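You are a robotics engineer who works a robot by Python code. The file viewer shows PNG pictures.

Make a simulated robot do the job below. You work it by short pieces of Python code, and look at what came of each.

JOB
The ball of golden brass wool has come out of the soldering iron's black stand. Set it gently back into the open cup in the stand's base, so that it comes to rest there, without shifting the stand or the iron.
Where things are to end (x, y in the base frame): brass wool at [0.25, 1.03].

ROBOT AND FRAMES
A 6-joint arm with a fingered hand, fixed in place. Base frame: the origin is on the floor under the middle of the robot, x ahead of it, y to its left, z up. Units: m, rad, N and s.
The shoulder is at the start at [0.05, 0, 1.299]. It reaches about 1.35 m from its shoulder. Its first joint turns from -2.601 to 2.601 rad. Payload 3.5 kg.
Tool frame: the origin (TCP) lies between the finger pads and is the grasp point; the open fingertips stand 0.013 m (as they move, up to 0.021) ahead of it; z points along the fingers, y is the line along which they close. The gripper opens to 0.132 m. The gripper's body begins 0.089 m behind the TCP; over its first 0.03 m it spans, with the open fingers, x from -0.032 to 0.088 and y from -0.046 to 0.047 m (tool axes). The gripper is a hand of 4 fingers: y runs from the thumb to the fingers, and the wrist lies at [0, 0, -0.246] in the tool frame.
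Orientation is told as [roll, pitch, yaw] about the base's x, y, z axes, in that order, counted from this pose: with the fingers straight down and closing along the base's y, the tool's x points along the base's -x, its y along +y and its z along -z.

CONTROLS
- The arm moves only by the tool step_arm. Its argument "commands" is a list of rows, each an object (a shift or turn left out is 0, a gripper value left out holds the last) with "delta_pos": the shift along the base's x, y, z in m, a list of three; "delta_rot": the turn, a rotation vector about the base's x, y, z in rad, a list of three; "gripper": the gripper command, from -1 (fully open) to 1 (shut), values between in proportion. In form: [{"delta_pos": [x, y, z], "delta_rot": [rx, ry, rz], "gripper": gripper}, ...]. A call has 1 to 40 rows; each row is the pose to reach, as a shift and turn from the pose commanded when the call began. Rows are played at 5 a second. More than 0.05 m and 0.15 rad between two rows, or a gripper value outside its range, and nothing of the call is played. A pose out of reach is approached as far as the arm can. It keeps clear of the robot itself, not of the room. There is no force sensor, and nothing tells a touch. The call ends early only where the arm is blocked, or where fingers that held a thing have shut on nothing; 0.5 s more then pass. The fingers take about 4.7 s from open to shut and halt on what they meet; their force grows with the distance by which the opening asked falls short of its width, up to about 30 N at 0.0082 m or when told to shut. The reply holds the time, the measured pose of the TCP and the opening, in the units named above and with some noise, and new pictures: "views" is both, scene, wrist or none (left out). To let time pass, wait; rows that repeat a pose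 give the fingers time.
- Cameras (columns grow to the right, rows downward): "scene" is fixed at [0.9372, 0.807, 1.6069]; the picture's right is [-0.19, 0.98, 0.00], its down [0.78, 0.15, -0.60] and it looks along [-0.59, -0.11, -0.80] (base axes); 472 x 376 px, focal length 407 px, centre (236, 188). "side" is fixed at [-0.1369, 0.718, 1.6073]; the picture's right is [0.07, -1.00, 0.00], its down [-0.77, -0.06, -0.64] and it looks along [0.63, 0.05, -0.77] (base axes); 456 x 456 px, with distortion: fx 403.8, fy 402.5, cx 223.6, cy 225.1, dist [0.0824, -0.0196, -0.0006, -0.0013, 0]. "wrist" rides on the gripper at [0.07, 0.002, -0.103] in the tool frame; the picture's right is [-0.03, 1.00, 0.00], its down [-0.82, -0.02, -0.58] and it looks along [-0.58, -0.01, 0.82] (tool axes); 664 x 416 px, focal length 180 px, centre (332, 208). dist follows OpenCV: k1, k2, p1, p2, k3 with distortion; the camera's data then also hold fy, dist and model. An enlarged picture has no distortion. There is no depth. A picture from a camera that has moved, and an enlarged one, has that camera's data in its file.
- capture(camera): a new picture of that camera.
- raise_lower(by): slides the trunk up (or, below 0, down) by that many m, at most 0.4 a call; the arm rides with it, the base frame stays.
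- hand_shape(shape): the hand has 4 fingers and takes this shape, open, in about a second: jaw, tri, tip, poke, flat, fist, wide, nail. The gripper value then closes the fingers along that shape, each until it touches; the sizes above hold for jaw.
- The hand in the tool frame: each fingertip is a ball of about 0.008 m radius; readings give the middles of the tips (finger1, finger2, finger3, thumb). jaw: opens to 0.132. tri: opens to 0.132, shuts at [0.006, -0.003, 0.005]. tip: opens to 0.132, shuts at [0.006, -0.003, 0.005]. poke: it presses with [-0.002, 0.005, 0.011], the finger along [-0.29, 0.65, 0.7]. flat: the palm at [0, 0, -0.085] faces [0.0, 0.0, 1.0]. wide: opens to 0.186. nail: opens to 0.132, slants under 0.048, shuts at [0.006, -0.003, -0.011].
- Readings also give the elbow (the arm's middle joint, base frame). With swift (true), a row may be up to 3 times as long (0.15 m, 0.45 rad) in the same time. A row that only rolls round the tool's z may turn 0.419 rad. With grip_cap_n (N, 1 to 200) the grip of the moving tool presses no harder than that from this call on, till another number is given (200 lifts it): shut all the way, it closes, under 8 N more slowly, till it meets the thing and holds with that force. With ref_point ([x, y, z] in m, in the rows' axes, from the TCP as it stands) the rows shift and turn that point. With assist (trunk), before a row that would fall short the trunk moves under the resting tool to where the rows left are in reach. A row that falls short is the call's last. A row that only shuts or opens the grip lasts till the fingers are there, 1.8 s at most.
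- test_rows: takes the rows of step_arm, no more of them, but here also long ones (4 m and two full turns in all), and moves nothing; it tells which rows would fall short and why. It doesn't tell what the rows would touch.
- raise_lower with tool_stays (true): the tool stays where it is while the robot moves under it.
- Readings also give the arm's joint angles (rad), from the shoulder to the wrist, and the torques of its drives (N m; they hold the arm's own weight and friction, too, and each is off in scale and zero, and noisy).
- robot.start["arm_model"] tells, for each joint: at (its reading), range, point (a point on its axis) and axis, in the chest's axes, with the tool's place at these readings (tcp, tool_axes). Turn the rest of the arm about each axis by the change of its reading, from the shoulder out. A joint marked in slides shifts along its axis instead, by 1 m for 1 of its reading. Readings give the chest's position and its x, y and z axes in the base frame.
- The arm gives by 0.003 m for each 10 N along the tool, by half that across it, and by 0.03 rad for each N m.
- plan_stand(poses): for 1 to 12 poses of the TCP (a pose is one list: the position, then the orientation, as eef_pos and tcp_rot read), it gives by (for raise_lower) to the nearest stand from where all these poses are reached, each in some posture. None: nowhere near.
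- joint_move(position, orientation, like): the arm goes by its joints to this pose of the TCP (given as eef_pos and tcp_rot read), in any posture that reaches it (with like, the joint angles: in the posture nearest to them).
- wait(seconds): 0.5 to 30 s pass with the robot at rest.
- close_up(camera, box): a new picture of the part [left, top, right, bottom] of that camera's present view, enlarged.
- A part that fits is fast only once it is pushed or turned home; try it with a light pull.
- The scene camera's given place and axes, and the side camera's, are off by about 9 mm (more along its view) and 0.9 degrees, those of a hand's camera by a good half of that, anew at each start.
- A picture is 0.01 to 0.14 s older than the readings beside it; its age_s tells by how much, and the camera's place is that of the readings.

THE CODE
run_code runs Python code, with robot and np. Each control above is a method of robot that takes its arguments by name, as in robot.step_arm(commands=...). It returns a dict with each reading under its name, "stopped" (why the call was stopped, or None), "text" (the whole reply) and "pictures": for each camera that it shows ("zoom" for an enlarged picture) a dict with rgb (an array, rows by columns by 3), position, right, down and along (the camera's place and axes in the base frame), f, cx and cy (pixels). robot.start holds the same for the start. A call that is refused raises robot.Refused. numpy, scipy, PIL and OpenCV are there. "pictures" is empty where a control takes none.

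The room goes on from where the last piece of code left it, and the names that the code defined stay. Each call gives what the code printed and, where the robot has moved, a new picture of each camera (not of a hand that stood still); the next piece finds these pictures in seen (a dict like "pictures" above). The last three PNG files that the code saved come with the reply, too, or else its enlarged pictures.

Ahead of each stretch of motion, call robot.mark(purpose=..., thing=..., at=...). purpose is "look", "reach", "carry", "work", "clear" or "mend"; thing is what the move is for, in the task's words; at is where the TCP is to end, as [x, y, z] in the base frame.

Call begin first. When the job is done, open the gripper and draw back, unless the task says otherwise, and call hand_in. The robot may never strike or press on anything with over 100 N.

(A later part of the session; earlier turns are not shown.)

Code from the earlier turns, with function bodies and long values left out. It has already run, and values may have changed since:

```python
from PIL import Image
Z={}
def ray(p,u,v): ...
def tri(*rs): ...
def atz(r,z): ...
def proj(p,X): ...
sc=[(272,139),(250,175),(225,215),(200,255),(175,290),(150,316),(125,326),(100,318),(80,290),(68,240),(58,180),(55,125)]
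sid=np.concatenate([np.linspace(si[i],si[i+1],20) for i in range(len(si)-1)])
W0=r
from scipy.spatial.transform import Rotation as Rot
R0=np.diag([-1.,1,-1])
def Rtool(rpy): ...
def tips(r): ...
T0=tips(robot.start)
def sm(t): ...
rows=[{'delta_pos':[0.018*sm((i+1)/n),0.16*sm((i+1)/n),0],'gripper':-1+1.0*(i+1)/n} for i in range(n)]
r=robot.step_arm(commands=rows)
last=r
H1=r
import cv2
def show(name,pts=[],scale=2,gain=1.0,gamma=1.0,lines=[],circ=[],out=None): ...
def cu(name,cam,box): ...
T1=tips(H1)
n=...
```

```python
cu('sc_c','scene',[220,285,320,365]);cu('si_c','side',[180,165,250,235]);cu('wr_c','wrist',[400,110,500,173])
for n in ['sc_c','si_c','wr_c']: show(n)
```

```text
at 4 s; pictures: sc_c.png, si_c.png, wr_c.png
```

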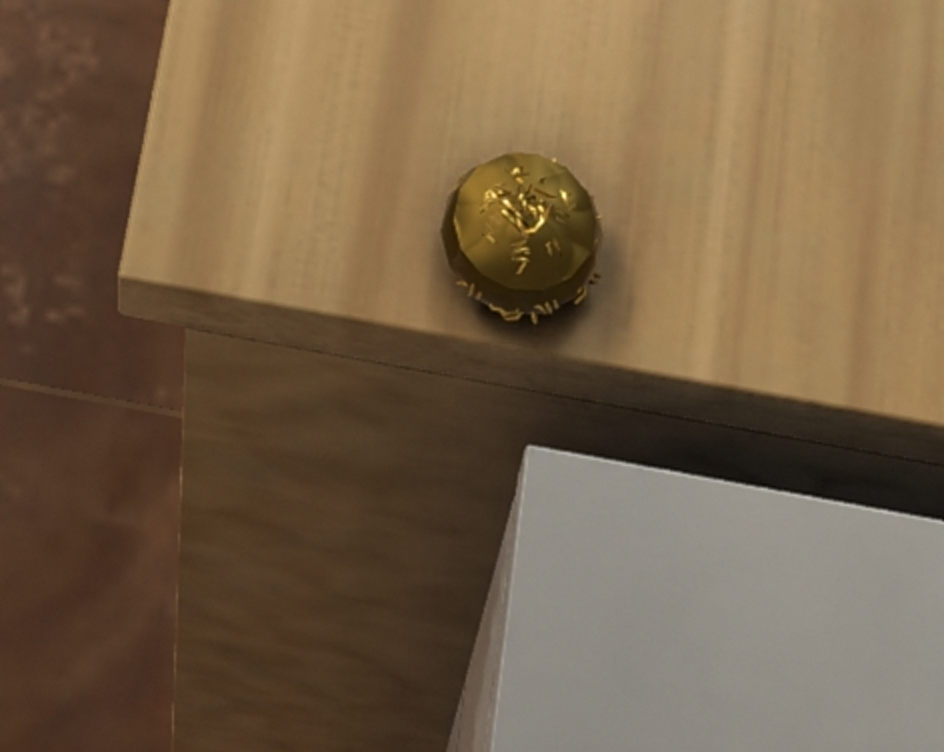

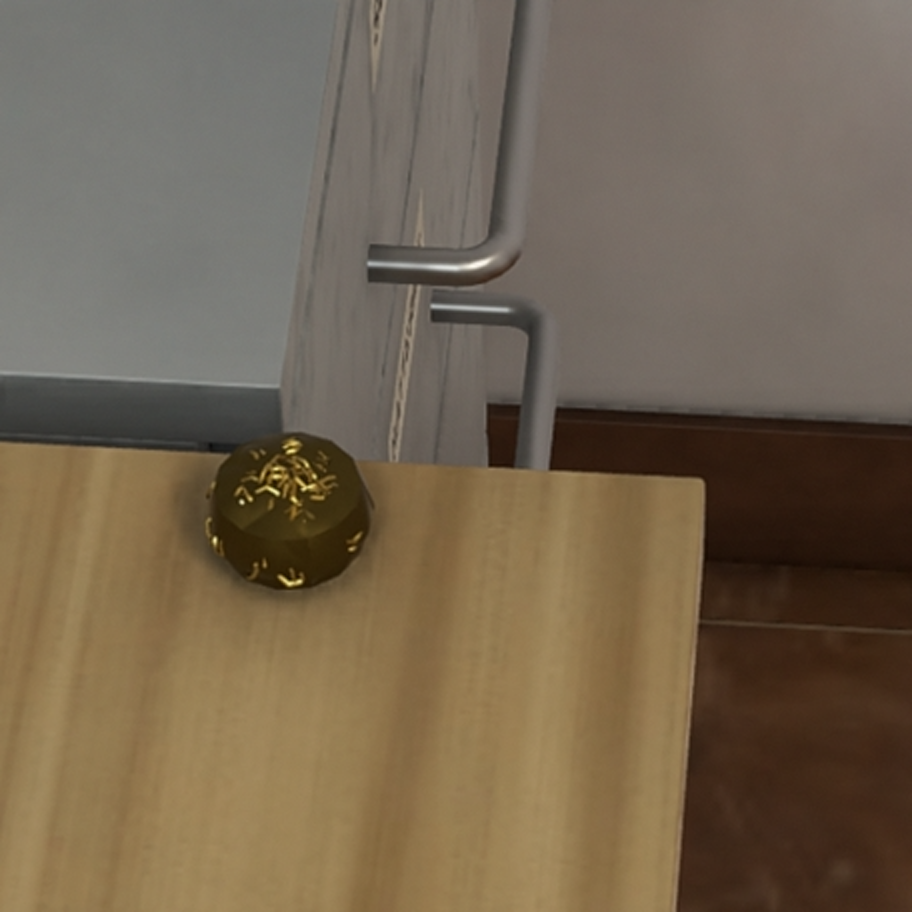

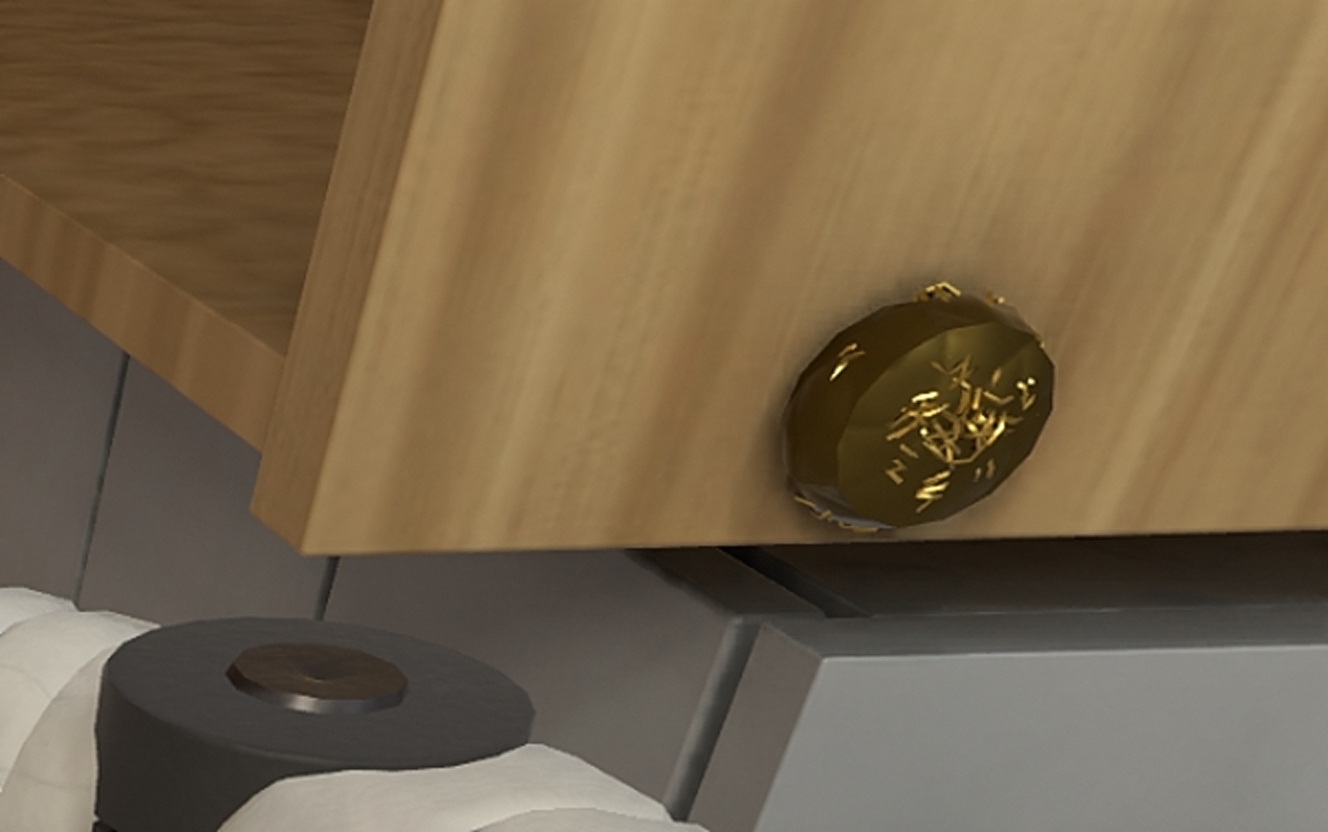

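```python
cu('sc_st','scene',[255,110,375,206]);cu('si_st','side',[110,270,230,390])
show('sc_st',gain=1.4,gamma=0.8);show('si_st',gain=1.4,gamma=0.8)
```

```text
at 4 s; pictures: sc_st.png, si_st.png
```

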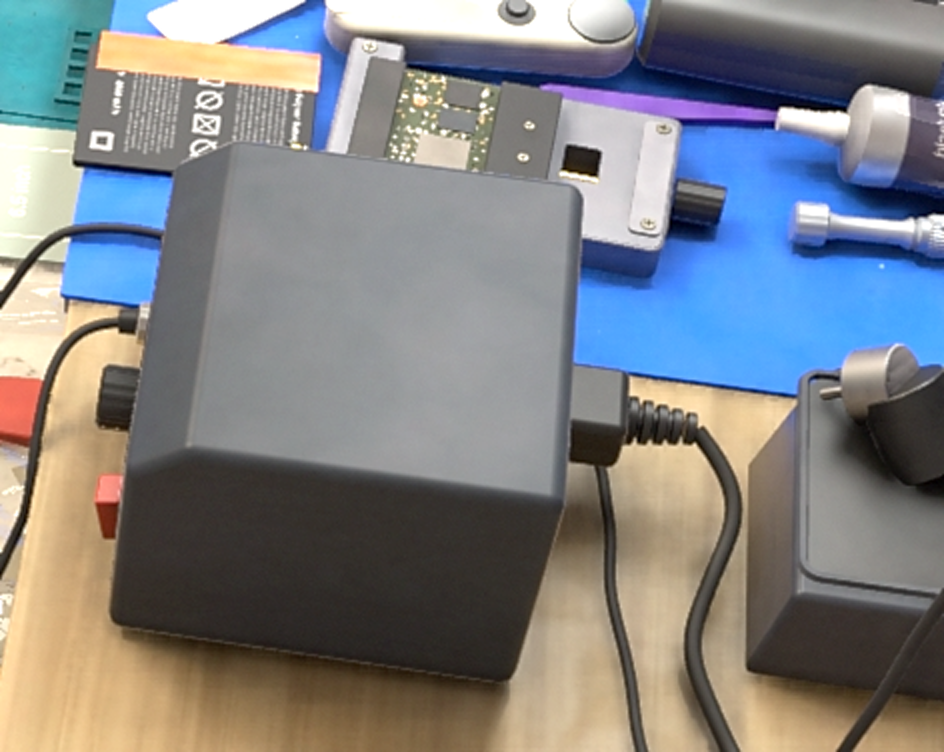

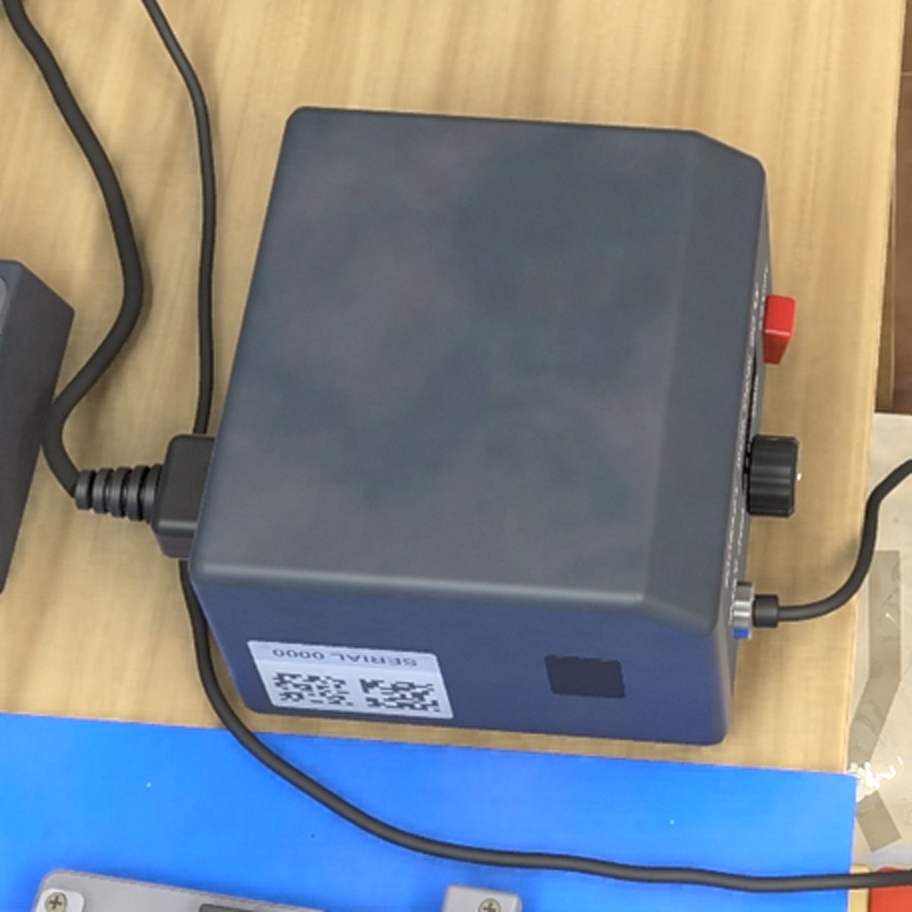

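```python
show('sc_stand',gain=1.4,gamma=0.8);show('si_stand',gain=1.4,gamma=0.8);show('si_iron',gain=1.4,gamma=0.8)
```

```text
at 4 s; pictures: sc_stand.png, si_stand.png, si_iron.png
```

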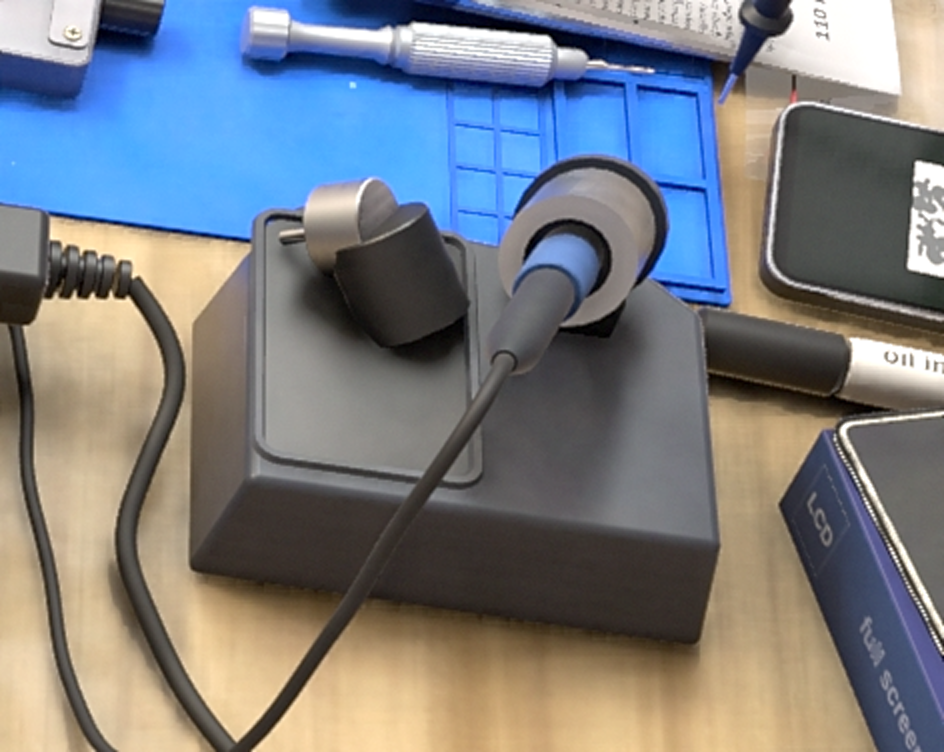

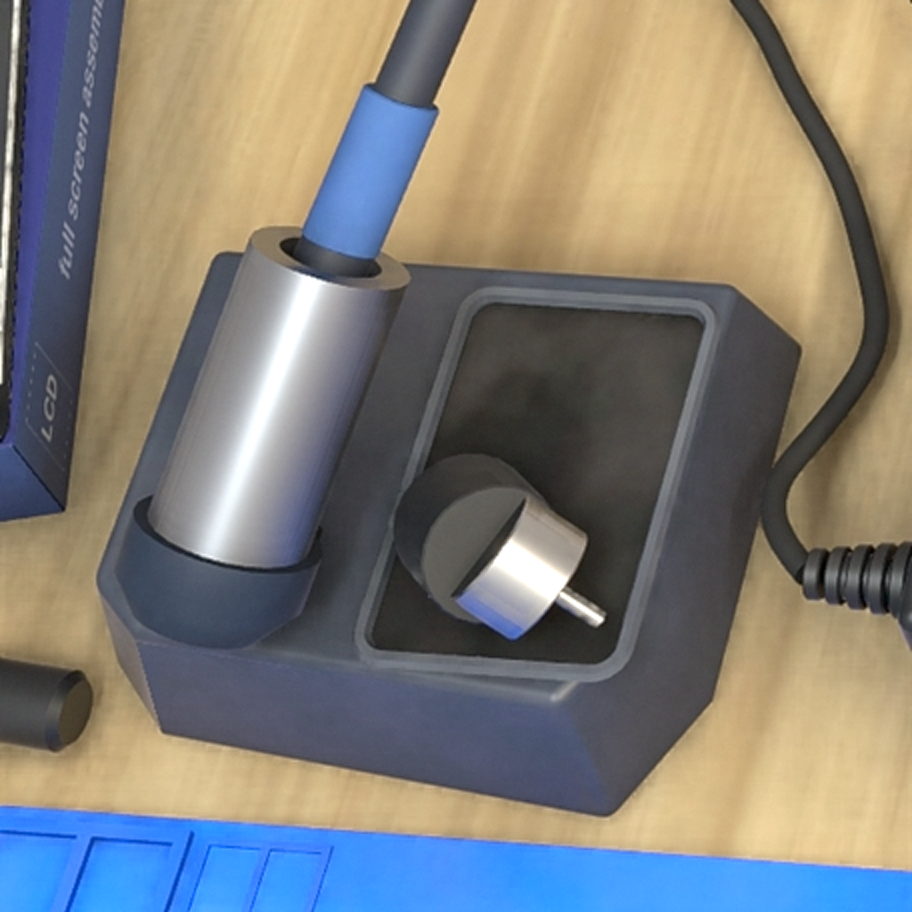

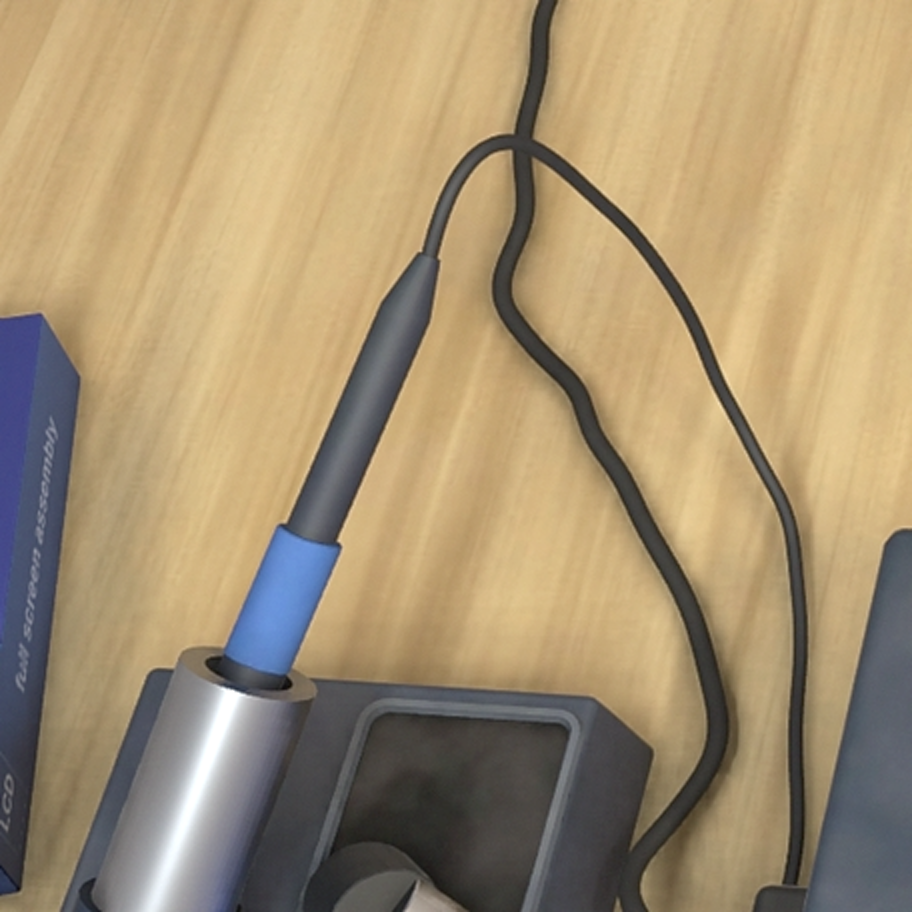

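```python
from scipy.optimize import least_squares
OBS=[];KNOWN={}
def ob(name,*a,s=2,sig=1.0):
    for i in range(0,len(a),2): OBS.append((name,a[i],np.array(a[i+1],float)/s,sig))
for i,nm in enumerate(['f1','f2','f3','th']): KNOWN['0'+nm]=T0[i];KNOWN['1'+nm]=T1[i]
ob('0f1','si_hand',(97,387),'sc_hand',(329,291),s=1,sig=1.5);ob('0f2','si_hand',(86,338),'sc_hand',(292,351),s=1,sig=1.5)
ob('0f3','si_hand',(394,350),s=1,sig=1.5);ob('0th','si_hand',(417,400),'sc_hand',(38,246),s=1,sig=1.5)
ob('1f1','si_f1',(228,651),'wr_f1',(745,190),sig=1.5);ob('1f2','si_f1',(215,522),'sc_f1',(656,583),'wr_f1',(710,406),sig=1.5)
ob('1f3','si_f1',(576,541),'sc_f1',(301,527),'wr_f1',(295,415),sig=1.5);ob('1th','si_f1',(627,670),'sc_f1',(347,366),'wr_f1',(212,202),sig=1.5)
ob('tcorner','sc_c',(119,275),'si_c',(704,479),'wr_c',(303,553),'wr_ball',(124,530))
ob('cab','sc_c',(527,446),'si_c',(280,387),'wr_c',(823,658),'wr_ball',(536,616))
ob('balltop','sc_c',(524,210),'si_c',(288,478),'wr_c',(965,425),'wr_ball',(724,430),sig=3)
ob('speck','sc_st',(882,266),'si_st',(149,785),'sc_stand',(352,86))
ob('screw','sc_st',(648,224),'si_st',(56,902),'sc_stand',(73,33))
ob('matcorner','sc_st',(62,295),'si_st',(856,775))
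ob('pin','sc_cup2',(240,194),'si_cup2',(513,753))
ob('ironend','sc_stand',(505,361),'si_iron',(429,257))
ob('mouth','sc_stand',(569,260),'si_stand',(329,258))
ob('bluetop','sc_stand',(547,296),'si_stand',(403,97))
ob('holderbase','sc_stand',(591,227),'si_stand',(228,527),sig=4)
ob('stA','sc_st',(560,497),'si_st',(295,111),sig=3);ob('stB','sc_st',(578,189),'si_st',(197,568),sig=3);ob('stC','sc_st',(190,446),'si_st',(698,133),sig=3)
ob('b_top','sc_cup2',(180,670),'si_cup2',(762,122),sig=3);ob('b_top2','sc_stand',(716,543),'si_stand',(220,254),sig=3);ob('b_bot','sc_stand',(192,568),'si_stand',(802,350),sig=3)
ob('rimA','sc_cup2',(203,620),'si_cup2',(722,168),sig=3);ob('rimB','sc_cup2',(631,671),'si_cup2',(272,143),sig=3)
ob('rimC','sc_cup2',(201,148),'si_cup2',(545,848),sig=3);ob('rimD','sc_cup2',(612,200),'si_cup2',(62,826),sig=3)
ob('f1pip','si_f1',(158,451),'wr_f1',(1175,311));ob('f1dip','si_f1',(167,601),'wr_f1',(920,173));ob('thdip','si_f1',(691,606),'wr_f1',(93,206))
CAMS=['scene','side','wrist'];CP=np.zeros((3,6))
def corr(p,cp=None):
    c=(CP if cp is None else cp)[CAMS.index(p['cam'])]
    M=np.stack([p['right'],p['down'],p['along']],1)
    M2=M@Rot.from_rotvec(c[3:]).as_matrix()
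    q=dict(p);q['position']=p['position']+M@c[:3];q['right'],q['down'],q['along']=M2.T
    return q
def C(n): return corr(Z[n])
def BA(verbose=True):
    global CP,P
    names=sorted({o[0] for o in OBS})
    X0=[KNOWN[n] if n in KNOWN else tri(*[ray(C(o[1]),*o[2]) for o in OBS if o[0]==n])[0] for n in names]
    sg=np.array([[.006,.006,.009,.01,.01,.01]]*2+[[.003,.003,.005,.006,.006,.006]])
    pics={o[1] for o in OBS};ix={n:i for i,n in enumerate(names)}
    def f(x):
        cp=x[:18].reshape(3,6);X=x[18:].reshape(-1,3);cc={n:corr(Z[n],cp) for n in pics}
        r=[(proj(cc[o[1]],X[ix[o[0]]])-o[2])/(o[3]*(1.5 if Z[o[1]]['cam']=='wrist' else 1)) for o in OBS]
        r+=[(X[ix[n]]-KNOWN[n])/0.0008 for n in KNOWN if n in ix]+[(cp/sg).ravel()]
        r.append([(X[ix['speck'],2]-X[ix['matcorner'],2])/0.001,(X[ix['speck'],2]-0.002-X[ix['tcorner'],2])/0.0015])
        return np.concatenate(r)
    s=least_squares(f,np.r_[CP.ravel(),np.ravel(X0)],loss='soft_l1',x_scale=0.01)
    CP=s.x[:18].reshape(3,6);P={n:s.x[18:].reshape(-1,3)[ix[n]] for n in names}
    r=f(s.x)[:2*len(OBS)].reshape(-1,2)
    print(CP,'rms',np.sqrt((r**2).mean()))
    for o,e in zip(OBS,r):
        if np.abs(e).max()>2: print('  resid',o[:2],e)
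    if verbose:
        for n in names:
            if n not in KNOWN: print(n,P[n])
BA()
```

```text
[[ 0.0091 -0.0011 -0.0074 -0.0165  0.0041  0.0084]
 [-0.0055  0.0101  0.0063  0.0053 -0.0029 -0.004 ]
 [-0.0001  0.004   0.001  -0.0046 -0.0147 -0.0014]] rms 15.501014609158192
  resid ('0f2', 'sc_hand') [ 2.8003 -0.036 ]
  resid ('speck', 'si_st') [-188.4962    0.5248]
b_bot [0.2884 0.9975 0.744 ]
b_top [0.2838 1.0049 0.7827]
b_top2 [0.2832 1.127  0.7818]
balltop [0.6272 0.8433 0.7668]
bluetop [0.2795 1.0584 0.8664]
cab [0.6731 0.8509 0.7469]
f1dip [0.5474 0.605  1.0643]
f1pip [0.5463 0.6117 1.0976]
holderbase [0.2036 1.0888 0.8109]
ironend [0.3378 1.0346 0.9078]
matcorner [0.1658 0.749  0.7461]
mouth [0.2497 1.0705 0.8477]
pin [0.2    1.0119 0.7855]
rimA [0.2762 1.0074 0.7846]
rimB [0.2751 1.0634 0.7851]
rimC [0.1901 1.0065 0.7828]
rimD [0.1888 1.0633 0.7819]
screw [0.1098 0.9548 0.763 ]
speck [0.1295 1.0336 0.776 ]
stA [0.3062 0.9192 0.8413]
stB [0.1719 0.9185 0.8384]
stC [0.3074 0.8048 0.8422]
tcorner [0.6516 0.7545 0.7476]
thdip [0.5466 0.5124 1.0694]
at 4 s; pictures: none, as the robot has not moved
```

```python
OBS[:]=[o for o in OBS if o[0]!='speck']
ob('speck','si_st',(149,785),'sc_stand',(14,163))
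BA()
```

```text
[[ 0.005   0.0048 -0.0077 -0.0065  0.0094  0.0037]
 [-0.0037  0.0052  0.0044  0.0005 -0.0058 -0.0009]
 [-0.0006  0.0049  0.0007  0.0016 -0.0096 -0.0003]] rms 0.3972719589395576
  resid ('0f2', 'sc_hand') [ 2.8093 -0.0979]
b_bot [0.2855 0.9979 0.7505]
b_top [0.2811 1.0051 0.789 ]
b_top2 [0.2805 1.127  0.7887]
balltop [0.6243 0.8441 0.7696]
bluetop [0.2774 1.0582 0.8725]
cab [0.6699 0.8518 0.7496]
f1dip [0.5473 0.605  1.0651]
f1pip [0.5464 0.6116 1.0983]
holderbase [0.2012 1.0887 0.8183]
ironend [0.336  1.0344 0.913 ]
matcorner [0.1632 0.7502 0.7516]
mouth [0.2475 1.0704 0.8543]
pin [0.1974 1.0121 0.7927]
rimA [0.2736 1.0077 0.791 ]
rimB [0.2724 1.0635 0.7918]
rimC [0.1876 1.0067 0.7901]
rimD [0.1863 1.0632 0.7895]
screw [0.1073 0.9552 0.7711]
speck [0.1455 0.9428 0.752 ]
stA [0.304  0.9195 0.8466]
stB [0.1698 0.9188 0.8451]
stC [0.3052 0.8053 0.8469]
tcorner [0.6487 0.7556 0.7498]
thdip [0.5468 0.5123 1.0696]
at 4 s; pictures: none, as the robot has not moved
```

```python
ring={'wr_c':[(838,460),(855,405),(893,357),(946,328),(997,321),(1037,338),(1055,372),(992,494),(945,520),(893,528),(854,503)],
'sc_c':[(455,205),(457,240),(475,270),(505,288),(540,290),(572,275),(592,245),(597,212),(580,180),(552,158),(515,153)],
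'si_c':[(214,490),(228,520),(262,537),(300,540),(335,525),(358,505),(362,480),(350,455),(325,438),(290,432),(255,438),(228,455)]}
def f(x): return [np.linalg.norm(atz(ray(C(n),u/2,v/2),x[2])[:2]-x[:2])-x[3] for n in ring for u,v in ring[n]]
s=least_squares(f,[0.624,0.844,0.768,0.015]);print('top ring',s.x,np.std(s.fun));BX=s.x[:2]
def circle(c,ax,r,n=40):
    ax=np.array(ax,float);ax/=np.linalg.norm(ax);a=np.cross(ax,[0.3,0.5,0.1]);a/=np.linalg.norm(a);b=np.cross(ax,a)
    t=np.linspace(0,2*np.pi,n);return np.array(c)+r*(np.outer(np.cos(t),a)+np.outer(np.sin(t),b))
rings=[(s.x[3],s.x[2]),(0.0180,0.758),(0.015,0.7505)]
for n in ring: show(n,lines=[[proj(C(n),q) for q in circle([*BX,z],[0,0,1],r)] for r,z in rings],gain=1.5,gamma=0.8)
# finger links in the tool frame
pos=np.array(H1['eef_pos']);Rt=Rtool(H1['tcp_rot'])
for n in ['f1dip','f1pip','thdip']: print(n,(P[n]-pos)@Rt)
def ontoolx(n,u,v,x):
    o,d=ray(C(n),u/2,v/2);o=(o-pos)@Rt;d=d@Rt;return o+d*(x-o[0])/d[0]
print('f1 base',ontoolx('si_f1',340,215,0.018),'th pip',ontoolx('si_f1',805,432,0.018),'th base',ontoolx('si_f1',712,232,0.018))
print('f2 pip',ontoolx('sc_f1',705,470,-0.028),'f2 dip',ontoolx('sc_f1',702,575,-0.027),'f3 pip',ontoolx('sc_f1',83,377,-0.028),'f3 dip',ontoolx('sc_f1',178,496,-0.027))
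print('box',[ontoolx('sc_f1',u,v,-0.035) for u,v in [(145,183),(235,195),(205,318),(287,333)]])
print('cam',[ontoolx('si_f1',u,v,0.088) for u,v in [(560,275),(660,280)]])
```

```text
top ring [0.6254 0.8445 0.766  0.016 ] 0.00036268588914418874
f1dip [ 0.0264  0.0479 -0.0125]
f1pip [ 0.0273  0.0546 -0.0457]
thdip [ 0.027  -0.0447 -0.0171]
f1 base [ 0.018   0.0299 -0.0885] th pip [ 0.018  -0.0581 -0.0488] th base [ 0.018  -0.0325 -0.0882]
f2 pip [-0.028   0.0546 -0.0475] f2 dip [-0.027   0.0477 -0.0137] f3 pip [-0.028  -0.0547 -0.0466] f3 dip [-0.027  -0.0483 -0.0126]
box [array([-0.035 , -0.0206, -0.1122]), array([-0.035 , -0.006 , -0.1125]), array([-0.035 , -0.0206, -0.0791]), array([-0.035 , -0.007 , -0.0784])]
cam [array([ 0.088 ,  0.0085, -0.1258]), array([ 0.088 , -0.0067, -0.1257])]
at 4 s; pictures: wr_c.png, sc_c.png, si_c.png
```

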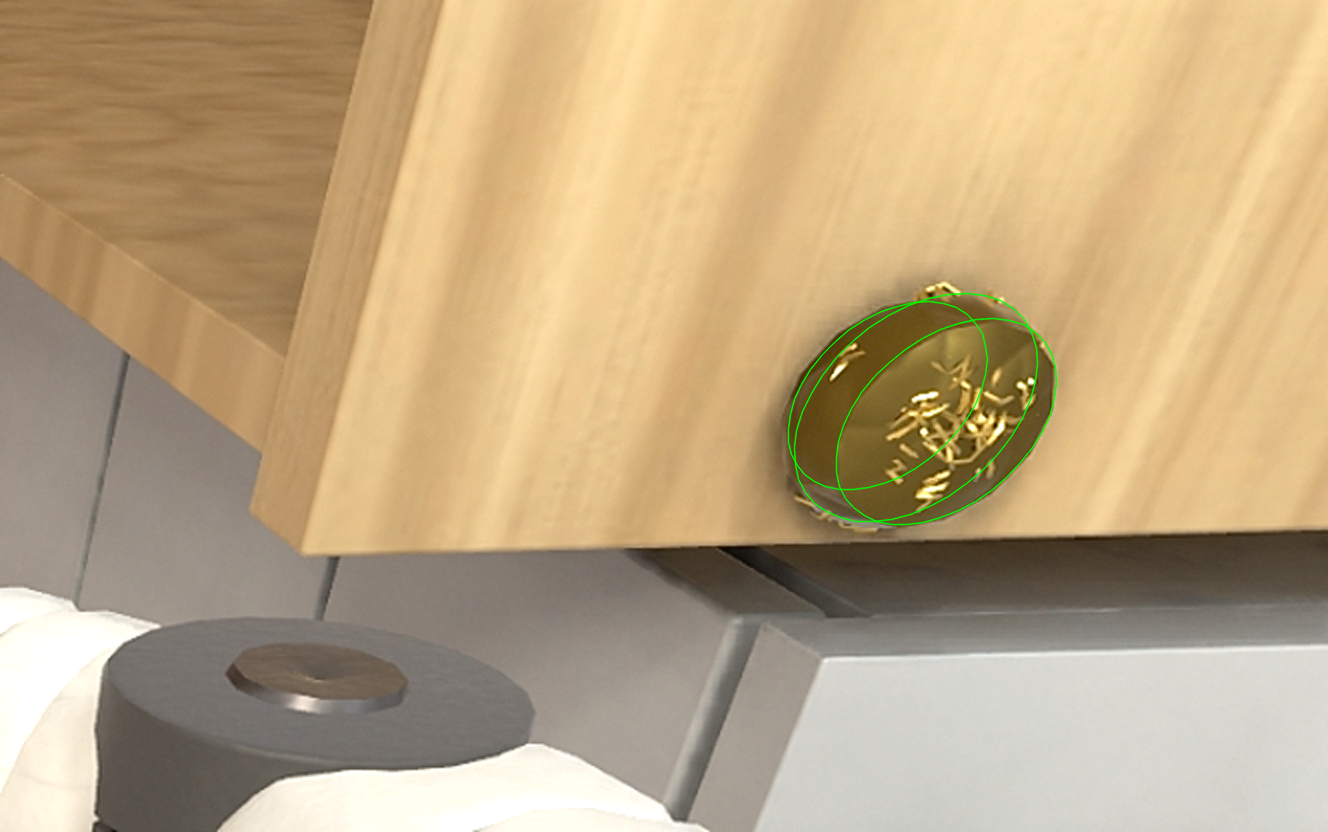

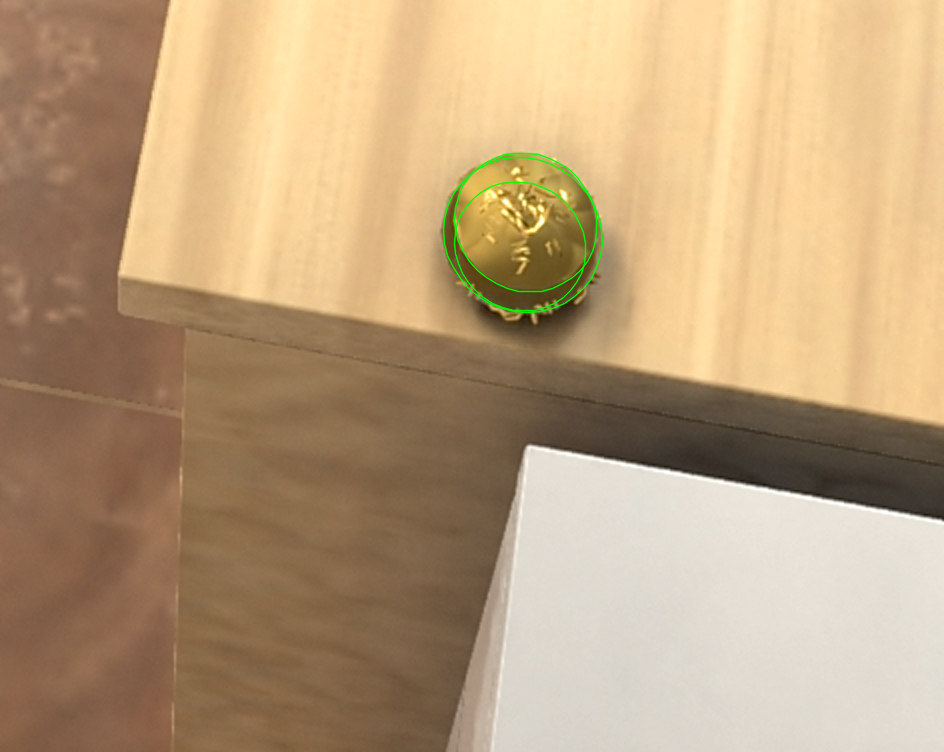

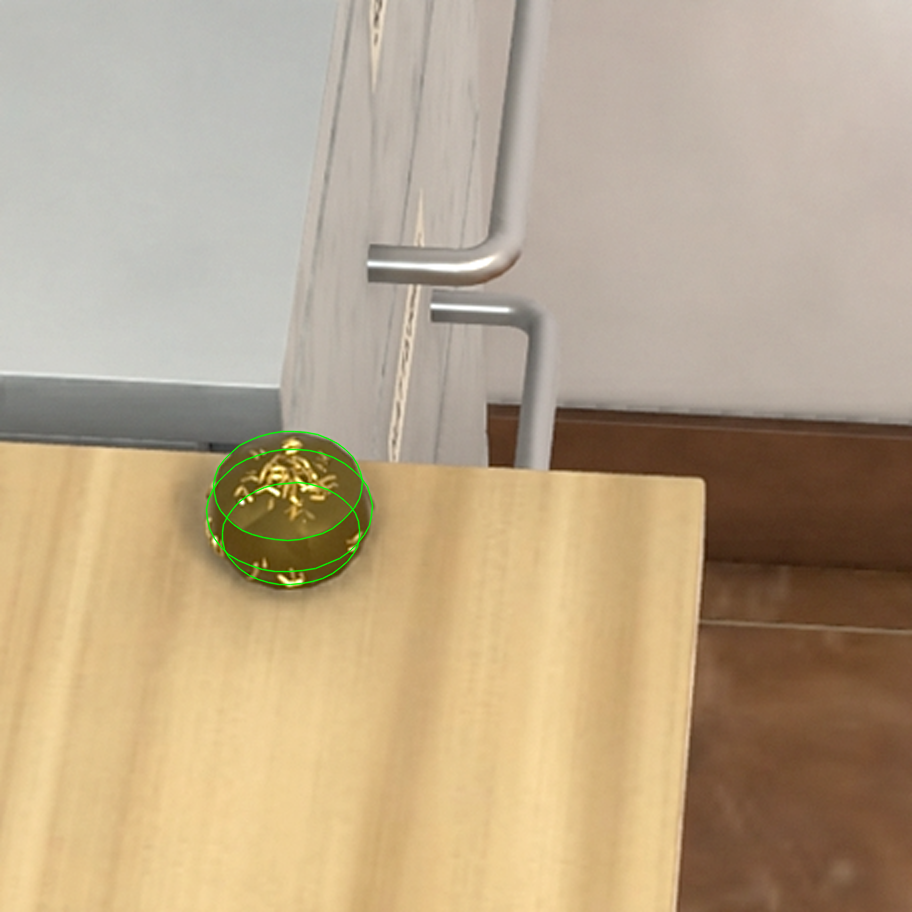

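```python
top={'si_cup2':[(175,640),(190,580),(225,535),(270,510),(320,502),(370,510),(185,690),(215,730),(270,757)],'sc_cup2':[(352,222),(400,207),(450,188),(500,165),(530,143),(525,127),(490,125)]}
bot={'sc_cup2':[(455,412),(500,400),(550,378),(600,350),(618,325)],'si_cup2':[(122,570),(135,520),(170,475),(215,447),(265,438),(310,448)]}
def f(x):
    out=[]
    for D,c in ((top,x[:3]),(bot,x[3:6])):
        pts=circle(c,x[:3]-x[3:6],x[6],720)
        for n in D:
            for u,v in D[n]:
                o,d=ray(C(n),u/2,v/2);out.append(np.linalg.norm(np.cross(pts-o,d),axis=1).min())
    return out
s=least_squares(f,[0.203,1.034,0.809,0.218,1.047,0.796,0.013],diff_step=1e-4);POST=s.x;print(POST,np.abs(s.fun).max())
cord=[]
for a in sc:
    r=ray(C('sc_iron'),*a);e=[tri(r,ray(C('si_iron'),*b)) for b in sid];i=np.argmin([q[1][0] for q in e]);cord.append(e[i][0])
cord=np.array(cord[:10]);print(cord)
def sd_cyl(X,a,b,r):
    a=np.array(a);b=np.array(b);L=np.linalg.norm(b-a);u=(b-a)/L;t=(X-a)@u;rho=np.linalg.norm(X-a-np.outer(t,u),axis=1)
    d=np.stack([rho-r,np.abs(t-L/2)-L/2],1);return np.linalg.norm(np.maximum(d,0),axis=1)+np.minimum(d.max(1),0)
def sd_box(X,lo,hi):
    d=np.maximum(np.array(lo)-X,X-np.array(hi));return np.linalg.norm(np.maximum(d,0),axis=1)+np.minimum(d.max(1),0)
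def obst(X):
    return dict(holder=sd_cyl(X,P['holderbase'],P['mouth'],0.0185),blue=sd_cyl(X,P['mouth'],P['bluetop'],0.009),handle=sd_cyl(X,P['bluetop'],P['ironend'],0.007),
      cord=np.min([sd_cyl(X,cord[i],cord[i+1],0.003) for i in range(len(cord)-1)],0),post=sd_cyl(X,POST[:3],POST[3:6],POST[6]),
      knob=np.linalg.norm(X-[0.201,1.027,0.806],axis=1)-0.014,station=sd_box(X,[0.168,0.785,0.75],[0.307,0.921,0.848]))
def handpts(ya,yb):
    # ya: tip y of +x pair, yb: of -x pair
    pts=[];rad=[]
    for sx,y in ((1,ya),(-1,yb)):
        for sy in (1,-1):
            e=0.003 if (sx==1 and sy==-1) else 0
            J=np.array([[0.030,-0.088],[0.0546+(y-0.034)*0.48+e,-0.046-(y-0.034)*0.2],[0.048+(y-0.034)*0.83,-0.0128-(y-0.034)*0.12],[y,0.005]]);Rr=[0.012,0.0115,0.010,0.008]
            for i in range(3):
                for t in np.linspace(0,1,7):
                    q=J[i]*(1-t)+J[i+1]*t;pts.append([sx*0.018,sy*q[0],q[1]]);rad.append(Rr[i]*(1-t)+Rr[i+1]*t)
    for x in (-0.023,0,0.023):
        for y in np.linspace(-0.035,0.035,7):
            for z in np.linspace(-0.1,-0.15,5): pts.append([x,y,z]);rad.append(0.012)
    for x in np.linspace(0.04,0.078,5):
        for z in (-0.105,-0.12): pts.append([x,0,z]);rad.append(0.014)
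    for z in (-0.085,-0.1,-0.11): pts.append([-0.03,-0.014,z]);rad.append(0.011)
    for z in np.linspace(-0.17,-0.25,5): pts.append([0,0,z]);rad.append(0.042)
    return np.array(pts),np.array(rad)
def ori(yaw,tx,ty):
    # yaw about z, then tilt about tool y (ty) and tool x (tx), degrees
    return Rot.from_euler('z',yaw,degrees=True).as_matrix()@R0@Rot.from_euler('YX',[ty,tx],degrees=True).as_matrix()
def clear(tcp,R,hp):
    X=tcp+hp[0]@R.T;return {k:round(float((v-hp[1]).min()),4) for k,v in obst(X).items()}
BT=np.array([0.252,1.029])
for nm,g,hp,tys,txs in [('cage',[0,0,0.005],handpts(0.022,0.022),[0,-10,10,-15,15],[0,-8,8]),('pinch+x',[0.018,0,0.005],handpts(0.029,0.029),[0,-10,10,-20,20,-30,30,-40,40],[0,-8,8]),('pinch-x',[-0.018,0,0.005],handpts(0.029,0.029),[0,-10,10,-20,20,-30,30,-40,40],[0,-8,8])]:
    for ty in tys:
        best=None
        for yaw in range(-180,180,5):
            for tx in txs:
                R=ori(yaw,tx,ty);tcp=np.r_[BT,0.789+0.0125]-R@np.array(g);c=clear(tcp,R,hp);m=min(c.values())
                low=((tcp+hp[0]@R.T)[:,2]-hp[1]).min()-0.789
                if best is None or m>best[0]: best=(m,yaw,tx,round(low,4),c)
        print(nm,ty,best)
```

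```text
[0.2035 1.0338 0.8092 0.2193 1.0504 0.7899 0.0146] 0.0004270357333241469
[[0.3362 1.0344 0.9137]
 [0.3685 1.0205 0.9206]
 [0.3784 1.0138 0.8975]
 [0.3852 1.0086 0.8693]
 [0.3875 1.003  0.8373]
 [0.385  0.9971 0.8057]
 [0.3763 0.9891 0.7793]
 [0.3628 0.9775 0.7638]
 [0.336  0.9676 0.7512]
 [0.2952 0.96   0.745 ]]
cage 0 (-0.0066, -100, 0, np.float64(0.0045), {'holder': -0.0011, 'blue': 0.0086, 'handle': -0.0066, 'cord': 0.0344, 'post': -0.0048, 'knob': -0.0058, 'station': 0.0703})
cage -10 (-0.0015, 80, -8, np.float64(-0.0016), {'holder': 0.0035, 'blue': 0.0113, 'handle': 0.0025, 'cord': 0.0212, 'post': -0.0002, 'knob': -0.0015, 'station': 0.0345})
cage 10 (-0.0015, -100, 8, np.float64(-0.0016), {'holder': 0.0035, 'blue': 0.022, 'handle': 0.0032, 'cord': 0.0212, 'post': -0.0002, 'knob': -0.0015, 'station': 0.0606})
cage -15 (-0.0008, 85, -8, np.float64(-0.0031), {'holder': 0.0089, 'blue': 0.0151, 'handle': 0.0073, 'cord': 0.0235, 'post': -0.0008, 'knob': 0.0013, 'station': 0.0247})
cage 15 (-0.0008, -95, 8, np.float64(-0.0031), {'holder': 0.0089, 'blue': 0.0227, 'handle': 0.0073, 'cord': 0.0235, 'post': -0.0008, 'knob': 0.0013, 'station': 0.0542})
pinch+x 0 (-0.0054, 100, -8, np.float64(0.0005), {'holder': -0.0008, 'blue': 0.0018, 'handle': -0.0051, 'cord': 0.0196, 'post': -0.0054, 'knob': -0.0037, 'station': 0.067})
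pinch+x -10 (-0.0063, -120, 8, np.float64(0.0005), {'holder': -0.0058, 'blue': 0.0093, 'handle': 0.0019, 'cord': 0.0139, 'post': -0.0063, 'knob': -0.0056, 'station': 0.0428})
pinch+x 10 (0.0014, -60, -8, np.float64(-0.0057), {'holder': 0.0296, 'blue': 0.0069, 'handle': 0.0014, 'cord': 0.0418, 'post': 0.0059, 'knob': 0.0019, 'station': 0.0301})
pinch+x -20 (-0.0062, 90, -8, np.float64(0.0007), {'holder': -0.0034, 'blue': 0.0132, 'handle': -0.0062, 'cord': 0.0204, 'post': -0.006, 'knob': -0.0049, 'station': 0.0241})
pinch+x 20 (0.0064, -55, -8, np.float64(-0.0116), {'holder': 0.0313, 'blue': 0.0146, 'handle': 0.0088, 'cord': 0.0397, 'post': 0.0096, 'knob': 0.0064, 'station': 0.0213})
pinch+x -30 (-0.0012, 100, -8, np.float64(0.001), {'holder': 0.0037, 'blue': 0.0157, 'handle': -0.0012, 'cord': 0.0205, 'post': -0.0, 'knob': -0.0009, 'station': 0.0048})
pinch+x 30 (0.0109, -45, -8, np.float64(-0.017), {'holder': 0.0296, 'blue': 0.0191, 'handle': 0.0135, 'cord': 0.0305, 'post': 0.014, 'knob': 0.0125, 'station': 0.0109})
pinch+x -40 (-0.0018, 115, -8, np.float64(0.0014), {'holder': 0.0105, 'blue': 0.0116, 'handle': -0.0004, 'cord': 0.0144, 'post': 0.0004, 'knob': 0.0069, 'station': -0.0018})
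pinch+x 40 (0.0084, -50, 8, np.float64(-0.0217), {'holder': 0.0363, 'blue': 0.0336, 'handle': 0.014, 'cord': 0.0137, 'post': 0.0154, 'knob': 0.0138, 'station': 0.0084})
pinch-x 0 (-0.0054, -80, 8, np.float64(0.0005), {'holder': -0.0006, 'blue': 0.0018, 'handle': -0.0051, 'cord': 0.0196, 'post': -0.0054, 'knob': -0.0037, 'station': 0.0892})
pinch-x -10 (0.0014, 120, 8, np.float64(-0.0057), {'holder': 0.0296, 'blue': 0.0069, 'handle': 0.0014, 'cord': 0.0418, 'post': 0.0059, 'knob': 0.0019, 'station': 0.0301})
pinch-x 10 (-0.0061, 160, -8, np.float64(0.0005), {'holder': -0.0059, 'blue': -0.0057, 'handle': -0.0061, 'cord': 0.005, 'post': 0.0241, 'knob': 0.0251, 'station': 0.0469})
pinch-x -20 (0.0064, 125, 8, np.float64(-0.0116), {'holder': 0.0313, 'blue': 0.0146, 'handle': 0.0088, 'cord': 0.0397, 'post': 0.0096, 'knob': 0.0064, 'station': 0.0097})
pinch-x 20 (-0.0062, -90, 8, np.float64(0.0007), {'holder': -0.0034, 'blue': 0.0158, 'handle': -0.0062, 'cord': 0.0204, 'post': -0.006, 'knob': -0.0049, 'station': 0.0633})
pinch-x -30 (0.0108, 135, 8, np.float64(-0.017), {'holder': 0.0296, 'blue': 0.0191, 'handle': 0.0135, 'cord': 0.0305, 'post': 0.014, 'knob': 0.0125, 'station': 0.0108})
pinch-x 30 (-0.0012, -80, 8, np.float64(0.001), {'holder': 0.0037, 'blue': 0.0157, 'handle': -0.0012, 'cord': 0.0205, 'post': -0.0, 'knob': -0.0009, 'station': 0.0479})
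pinch-x -40 (0.0084, 130, -8, np.float64(-0.0217), {'holder': 0.0363, 'blue': 0.0336, 'handle': 0.014, 'cord': 0.0137, 'post': 0.0154, 'knob': 0.0138, 'station': 0.0084})
pinch-x 40 (0.0023, -75, 8, np.float64(0.0014), {'holder': 0.009, 'blue': 0.0162, 'handle': 0.0063, 'cord': 0.0236, 'post': 0.0031, 'knob': 0.0023, 'station': 0.032})
at 4 s; pictures: none, as the robot has not moved
```

```python
hp=handpts(0.029,0.029);g=np.array([-0.018,0,0.005])
for BT in ([0.252,1.029],[0.254,1.027],[0.254,1.033]):
  print(BT)
  for ty in [40,45,50,55,60,65,70]:
    for txs in ([0],[-4,4,8]):
        best=None
        for yaw in range(-100,-20,3):
            for tx in txs:
                R=ori(yaw,tx,ty);tcp=np.r_[BT,0.789+0.012]-R@g;c=clear(tcp,R,hp);m=min(c.values())
                low=((tcp+hp[0]@R.T)[:,2]-hp[1]).min()-0.789
                if best is None or m>best[0]: best=(m,yaw,tx,round(float(low),4),c)
        print(ty,best)
```

```text
[0.252, 1.029]
40 (-0.0004, -73, 0, 0.004, {'holder': 0.0091, 'blue': 0.0115, 'handle': 0.0058, 'cord': 0.0357, 'post': -0.0, 'knob': -0.0004, 'station': 0.029})
40 (0.0025, -73, 8, 0.0009, {'holder': 0.0104, 'blue': 0.0155, 'handle': 0.0052, 'cord': 0.0222, 'post': 0.0025, 'knob': 0.0032, 'station': 0.0323})
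45 (0.0005, -70, 0, 0.004, {'holder': 0.0106, 'blue': 0.0122, 'handle': 0.0088, 'cord': 0.0369, 'post': 0.0005, 'knob': 0.0018, 'station': 0.0206})
45 (0.0036, -73, 8, 0.0011, {'holder': 0.0119, 'blue': 0.0167, 'handle': 0.0106, 'cord': 0.0267, 'post': 0.0036, 'knob': 0.0036, 'station': 0.0235})
50 (0.0027, -52, 0, 0.004, {'holder': 0.0027, 'blue': 0.0066, 'handle': 0.0038, 'cord': 0.023, 'post': 0.0031, 'knob': 0.0046, 'station': 0.0144})
50 (0.0052, -58, 8, 0.0014, {'holder': 0.0055, 'blue': 0.012, 'handle': 0.0066, 'cord': 0.0165, 'post': 0.0052, 'knob': 0.0081, 'station': 0.0186})
55 (0.0044, -58, 0, 0.004, {'holder': 0.0048, 'blue': 0.0114, 'handle': 0.012, 'cord': 0.034, 'post': 0.0044, 'knob': 0.0073, 'station': 0.0048})
55 (0.0068, -64, 8, 0.0017, {'holder': 0.0072, 'blue': 0.0157, 'handle': 0.0153, 'cord': 0.0295, 'post': 0.0068, 'knob': 0.008, 'station': 0.008})
60 (-0.0006, -46, 0, 0.004, {'holder': 0.0004, 'blue': 0.0096, 'handle': 0.0111, 'cord': 0.0264, 'post': 0.0102, 'knob': 0.01, 'station': -0.0006})
60 (0.0021, -52, 8, 0.002, {'holder': 0.0021, 'blue': 0.0116, 'handle': 0.0141, 'cord': 0.0214, 'post': 0.0119, 'knob': 0.0125, 'station': 0.0032})
65 (-0.001, -40, 0, 0.004, {'holder': -0.001, 'blue': 0.0084, 'handle': 0.0124, 'cord': 0.0183, 'post': 0.015, 'knob': 0.0141, 'station': 0.0007})
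65 (0.0004, -49, 8, 0.0023, {'holder': 0.0011, 'blue': 0.0104, 'handle': 0.0161, 'cord': 0.018, 'post': 0.0153, 'knob': 0.0154, 'station': 0.0004})
70 (0.0001, -40, 0, 0.004, {'holder': 0.0001, 'blue': 0.0088, 'handle': 0.0147, 'cord': 0.0173, 'post': 0.0176, 'knob': 0.0165, 'station': 0.0004})
70 (0.0005, -46, 8, 0.0026, {'holder': 0.0005, 'blue': 0.0096, 'handle': 0.0169, 'cord': 0.0119, 'post': 0.0187, 'knob': 0.0171, 'station': 0.0052})
[0.254, 1.027]
40 (0.0007, -76, 0, 0.004, {'holder': 0.0088, 'blue': 0.0152, 'handle': 0.0094, 'cord': 0.0377, 'post': 0.0009, 'knob': 0.0007, 'station': 0.0272})
40 (0.0038, -76, 8, 0.0009, {'holder': 0.0101, 'blue': 0.0189, 'handle': 0.0091, 'cord': 0.0244, 'post': 0.0038, 'knob': 0.0045, 'station': 0.0299})
45 (0.0016, -73, 0, 0.004, {'holder': 0.0118, 'blue': 0.0157, 'handle': 0.0125, 'cord': 0.0398, 'post': 0.0016, 'knob': 0.0029, 'station': 0.0185})
45 (0.0049, -76, 8, 0.0011, {'holder': 0.0116, 'blue': 0.0201, 'handle': 0.0143, 'cord': 0.0302, 'post': 0.0051, 'knob': 0.0049, 'station': 0.0209})
50 (0.0041, -52, 0, 0.004, {'holder': 0.0042, 'blue': 0.0081, 'handle': 0.0056, 'cord': 0.0232, 'post': 0.0041, 'knob': 0.0056, 'station': 0.0129})
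50 (0.0064, -58, 8, 0.0014, {'holder': 0.007, 'blue': 0.0135, 'handle': 0.0084, 'cord': 0.0175, 'post': 0.0064, 'knob': 0.009, 'station': 0.0171})
55 (0.0041, -52, 0, 0.004, {'holder': 0.0041, 'blue': 0.0107, 'handle': 0.0105, 'cord': 0.028, 'post': 0.007, 'knob': 0.0081, 'station': 0.0051})
55 (0.0074, -61, 8, 0.0017, {'holder': 0.0076, 'blue': 0.016, 'handle': 0.0153, 'cord': 0.0271, 'post': 0.0085, 'knob': 0.0112, 'station': 0.0074})
60 (0.0001, -40, 0, 0.004, {'holder': 0.0001, 'blue': 0.0088, 'handle': 0.0102, 'cord': 0.0194, 'post': 0.0139, 'knob': 0.013, 'station': 0.0029})
60 (0.0027, -49, 8, 0.002, {'holder': 0.0027, 'blue': 0.0121, 'handle': 0.0144, 'cord': 0.0163, 'post': 0.0143, 'knob': 0.0145, 'station': 0.0043})
65 (0.0001, -40, 0, 0.004, {'holder': 0.0008, 'blue': 0.0098, 'handle': 0.0132, 'cord': 0.0187, 'post': 0.0167, 'knob': 0.0159, 'station': 0.0001})
65 (0.0017, -46, 8, 0.0023, {'holder': 0.0017, 'blue': 0.011, 'handle': 0.0162, 'cord': 0.0126, 'post': 0.0181, 'knob': 0.0178, 'station': 0.0052})
70 (0.0011, -37, 0, 0.004, {'holder': 0.0011, 'blue': 0.0096, 'handle': 0.0149, 'cord': 0.0114, 'post': 0.0206, 'knob': 0.0197, 'station': 0.0067})
70 (0.0027, -46, 8, 0.0026, {'holder': 0.0027, 'blue': 0.0111, 'handle': 0.0177, 'cord': 0.0125, 'post': 0.0207, 'knob': 0.0198, 'station': 0.0054})
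[0.254, 1.033]
40 (0.0007, -70, 0, 0.004, {'holder': 0.0069, 'blue': 0.0104, 'handle': 0.0012, 'cord': 0.0297, 'post': 0.001, 'knob': 0.0007, 'station': 0.0326})
40 (0.0027, -73, 8, 0.0009, {'holder': 0.0062, 'blue': 0.0164, 'handle': 0.0027, 'cord': 0.0182, 'post': 0.0027, 'knob': 0.0031, 'station': 0.0355})
45 (0.0016, -67, 0, 0.004, {'holder': 0.01, 'blue': 0.011, 'handle': 0.005, 'cord': 0.03, 'post': 0.0016, 'knob': 0.0029, 'station': 0.0237})
45 (0.0044, -70, 8, 0.0011, {'holder': 0.0096, 'blue': 0.0164, 'handle': 0.0063, 'cord': 0.0198, 'post': 0.0044, 'knob': 0.0049, 'station': 0.0273})
50 (0.0031, -67, 0, 0.004, {'holder': 0.0094, 'blue': 0.0131, 'handle': 0.0101, 'cord': 0.0344, 'post': 0.0031, 'knob': 0.0033, 'station': 0.0145})
50 (0.0056, -67, 8, 0.0014, {'holder': 0.0099, 'blue': 0.0163, 'handle': 0.0102, 'cord': 0.0223, 'post': 0.0056, 'knob': 0.0067, 'station': 0.0191})
55 (0.0044, -64, 0, 0.004, {'holder': 0.0081, 'blue': 0.0139, 'handle': 0.0136, 'cord': 0.0368, 'post': 0.0044, 'knob': 0.0052, 'station': 0.006})
55 (0.0071, -64, 8, 0.0017, {'holder': 0.0078, 'blue': 0.0165, 'handle': 0.0138, 'cord': 0.0257, 'post': 0.0071, 'knob': 0.0083, 'station': 0.0101})
60 (0.0007, -49, 0, 0.004, {'holder': 0.0016, 'blue': 0.0108, 'handle': 0.0119, 'cord': 0.0262, 'post': 0.0081, 'knob': 0.0105, 'station': 0.0007})
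60 (0.0036, -55, 8, 0.002, {'holder': 0.0036, 'blue': 0.0129, 'handle': 0.0149, 'cord': 0.0224, 'post': 0.0102, 'knob': 0.0123, 'station': 0.0043})
65 (-0.0001, -43, 0, 0.004, {'holder': -0.0001, 'blue': 0.009, 'handle': 0.0139, 'cord': 0.0203, 'post': 0.0125, 'knob': 0.0137, 'station': 0.0003})
65 (0.0013, -49, 8, 0.0023, {'holder': 0.0013, 'blue': 0.0106, 'handle': 0.0173, 'cord': 0.0135, 'post': 0.0142, 'knob': 0.0153, 'station': 0.0048})
70 (-0.0001, -40, 0, 0.004, {'holder': -0.0001, 'blue': 0.0085, 'handle': 0.0156, 'cord': 0.013, 'post': 0.0162, 'knob': 0.0163, 'station': 0.0047})
70 (0.0019, -49, 8, 0.0026, {'holder': 0.0019, 'blue': 0.0104, 'handle': 0.0185, 'cord': 0.014, 'post': 0.0157, 'knob': 0.0155, 'station': 0.0036})
at 4 s; pictures: none, as the robot has not moved
```

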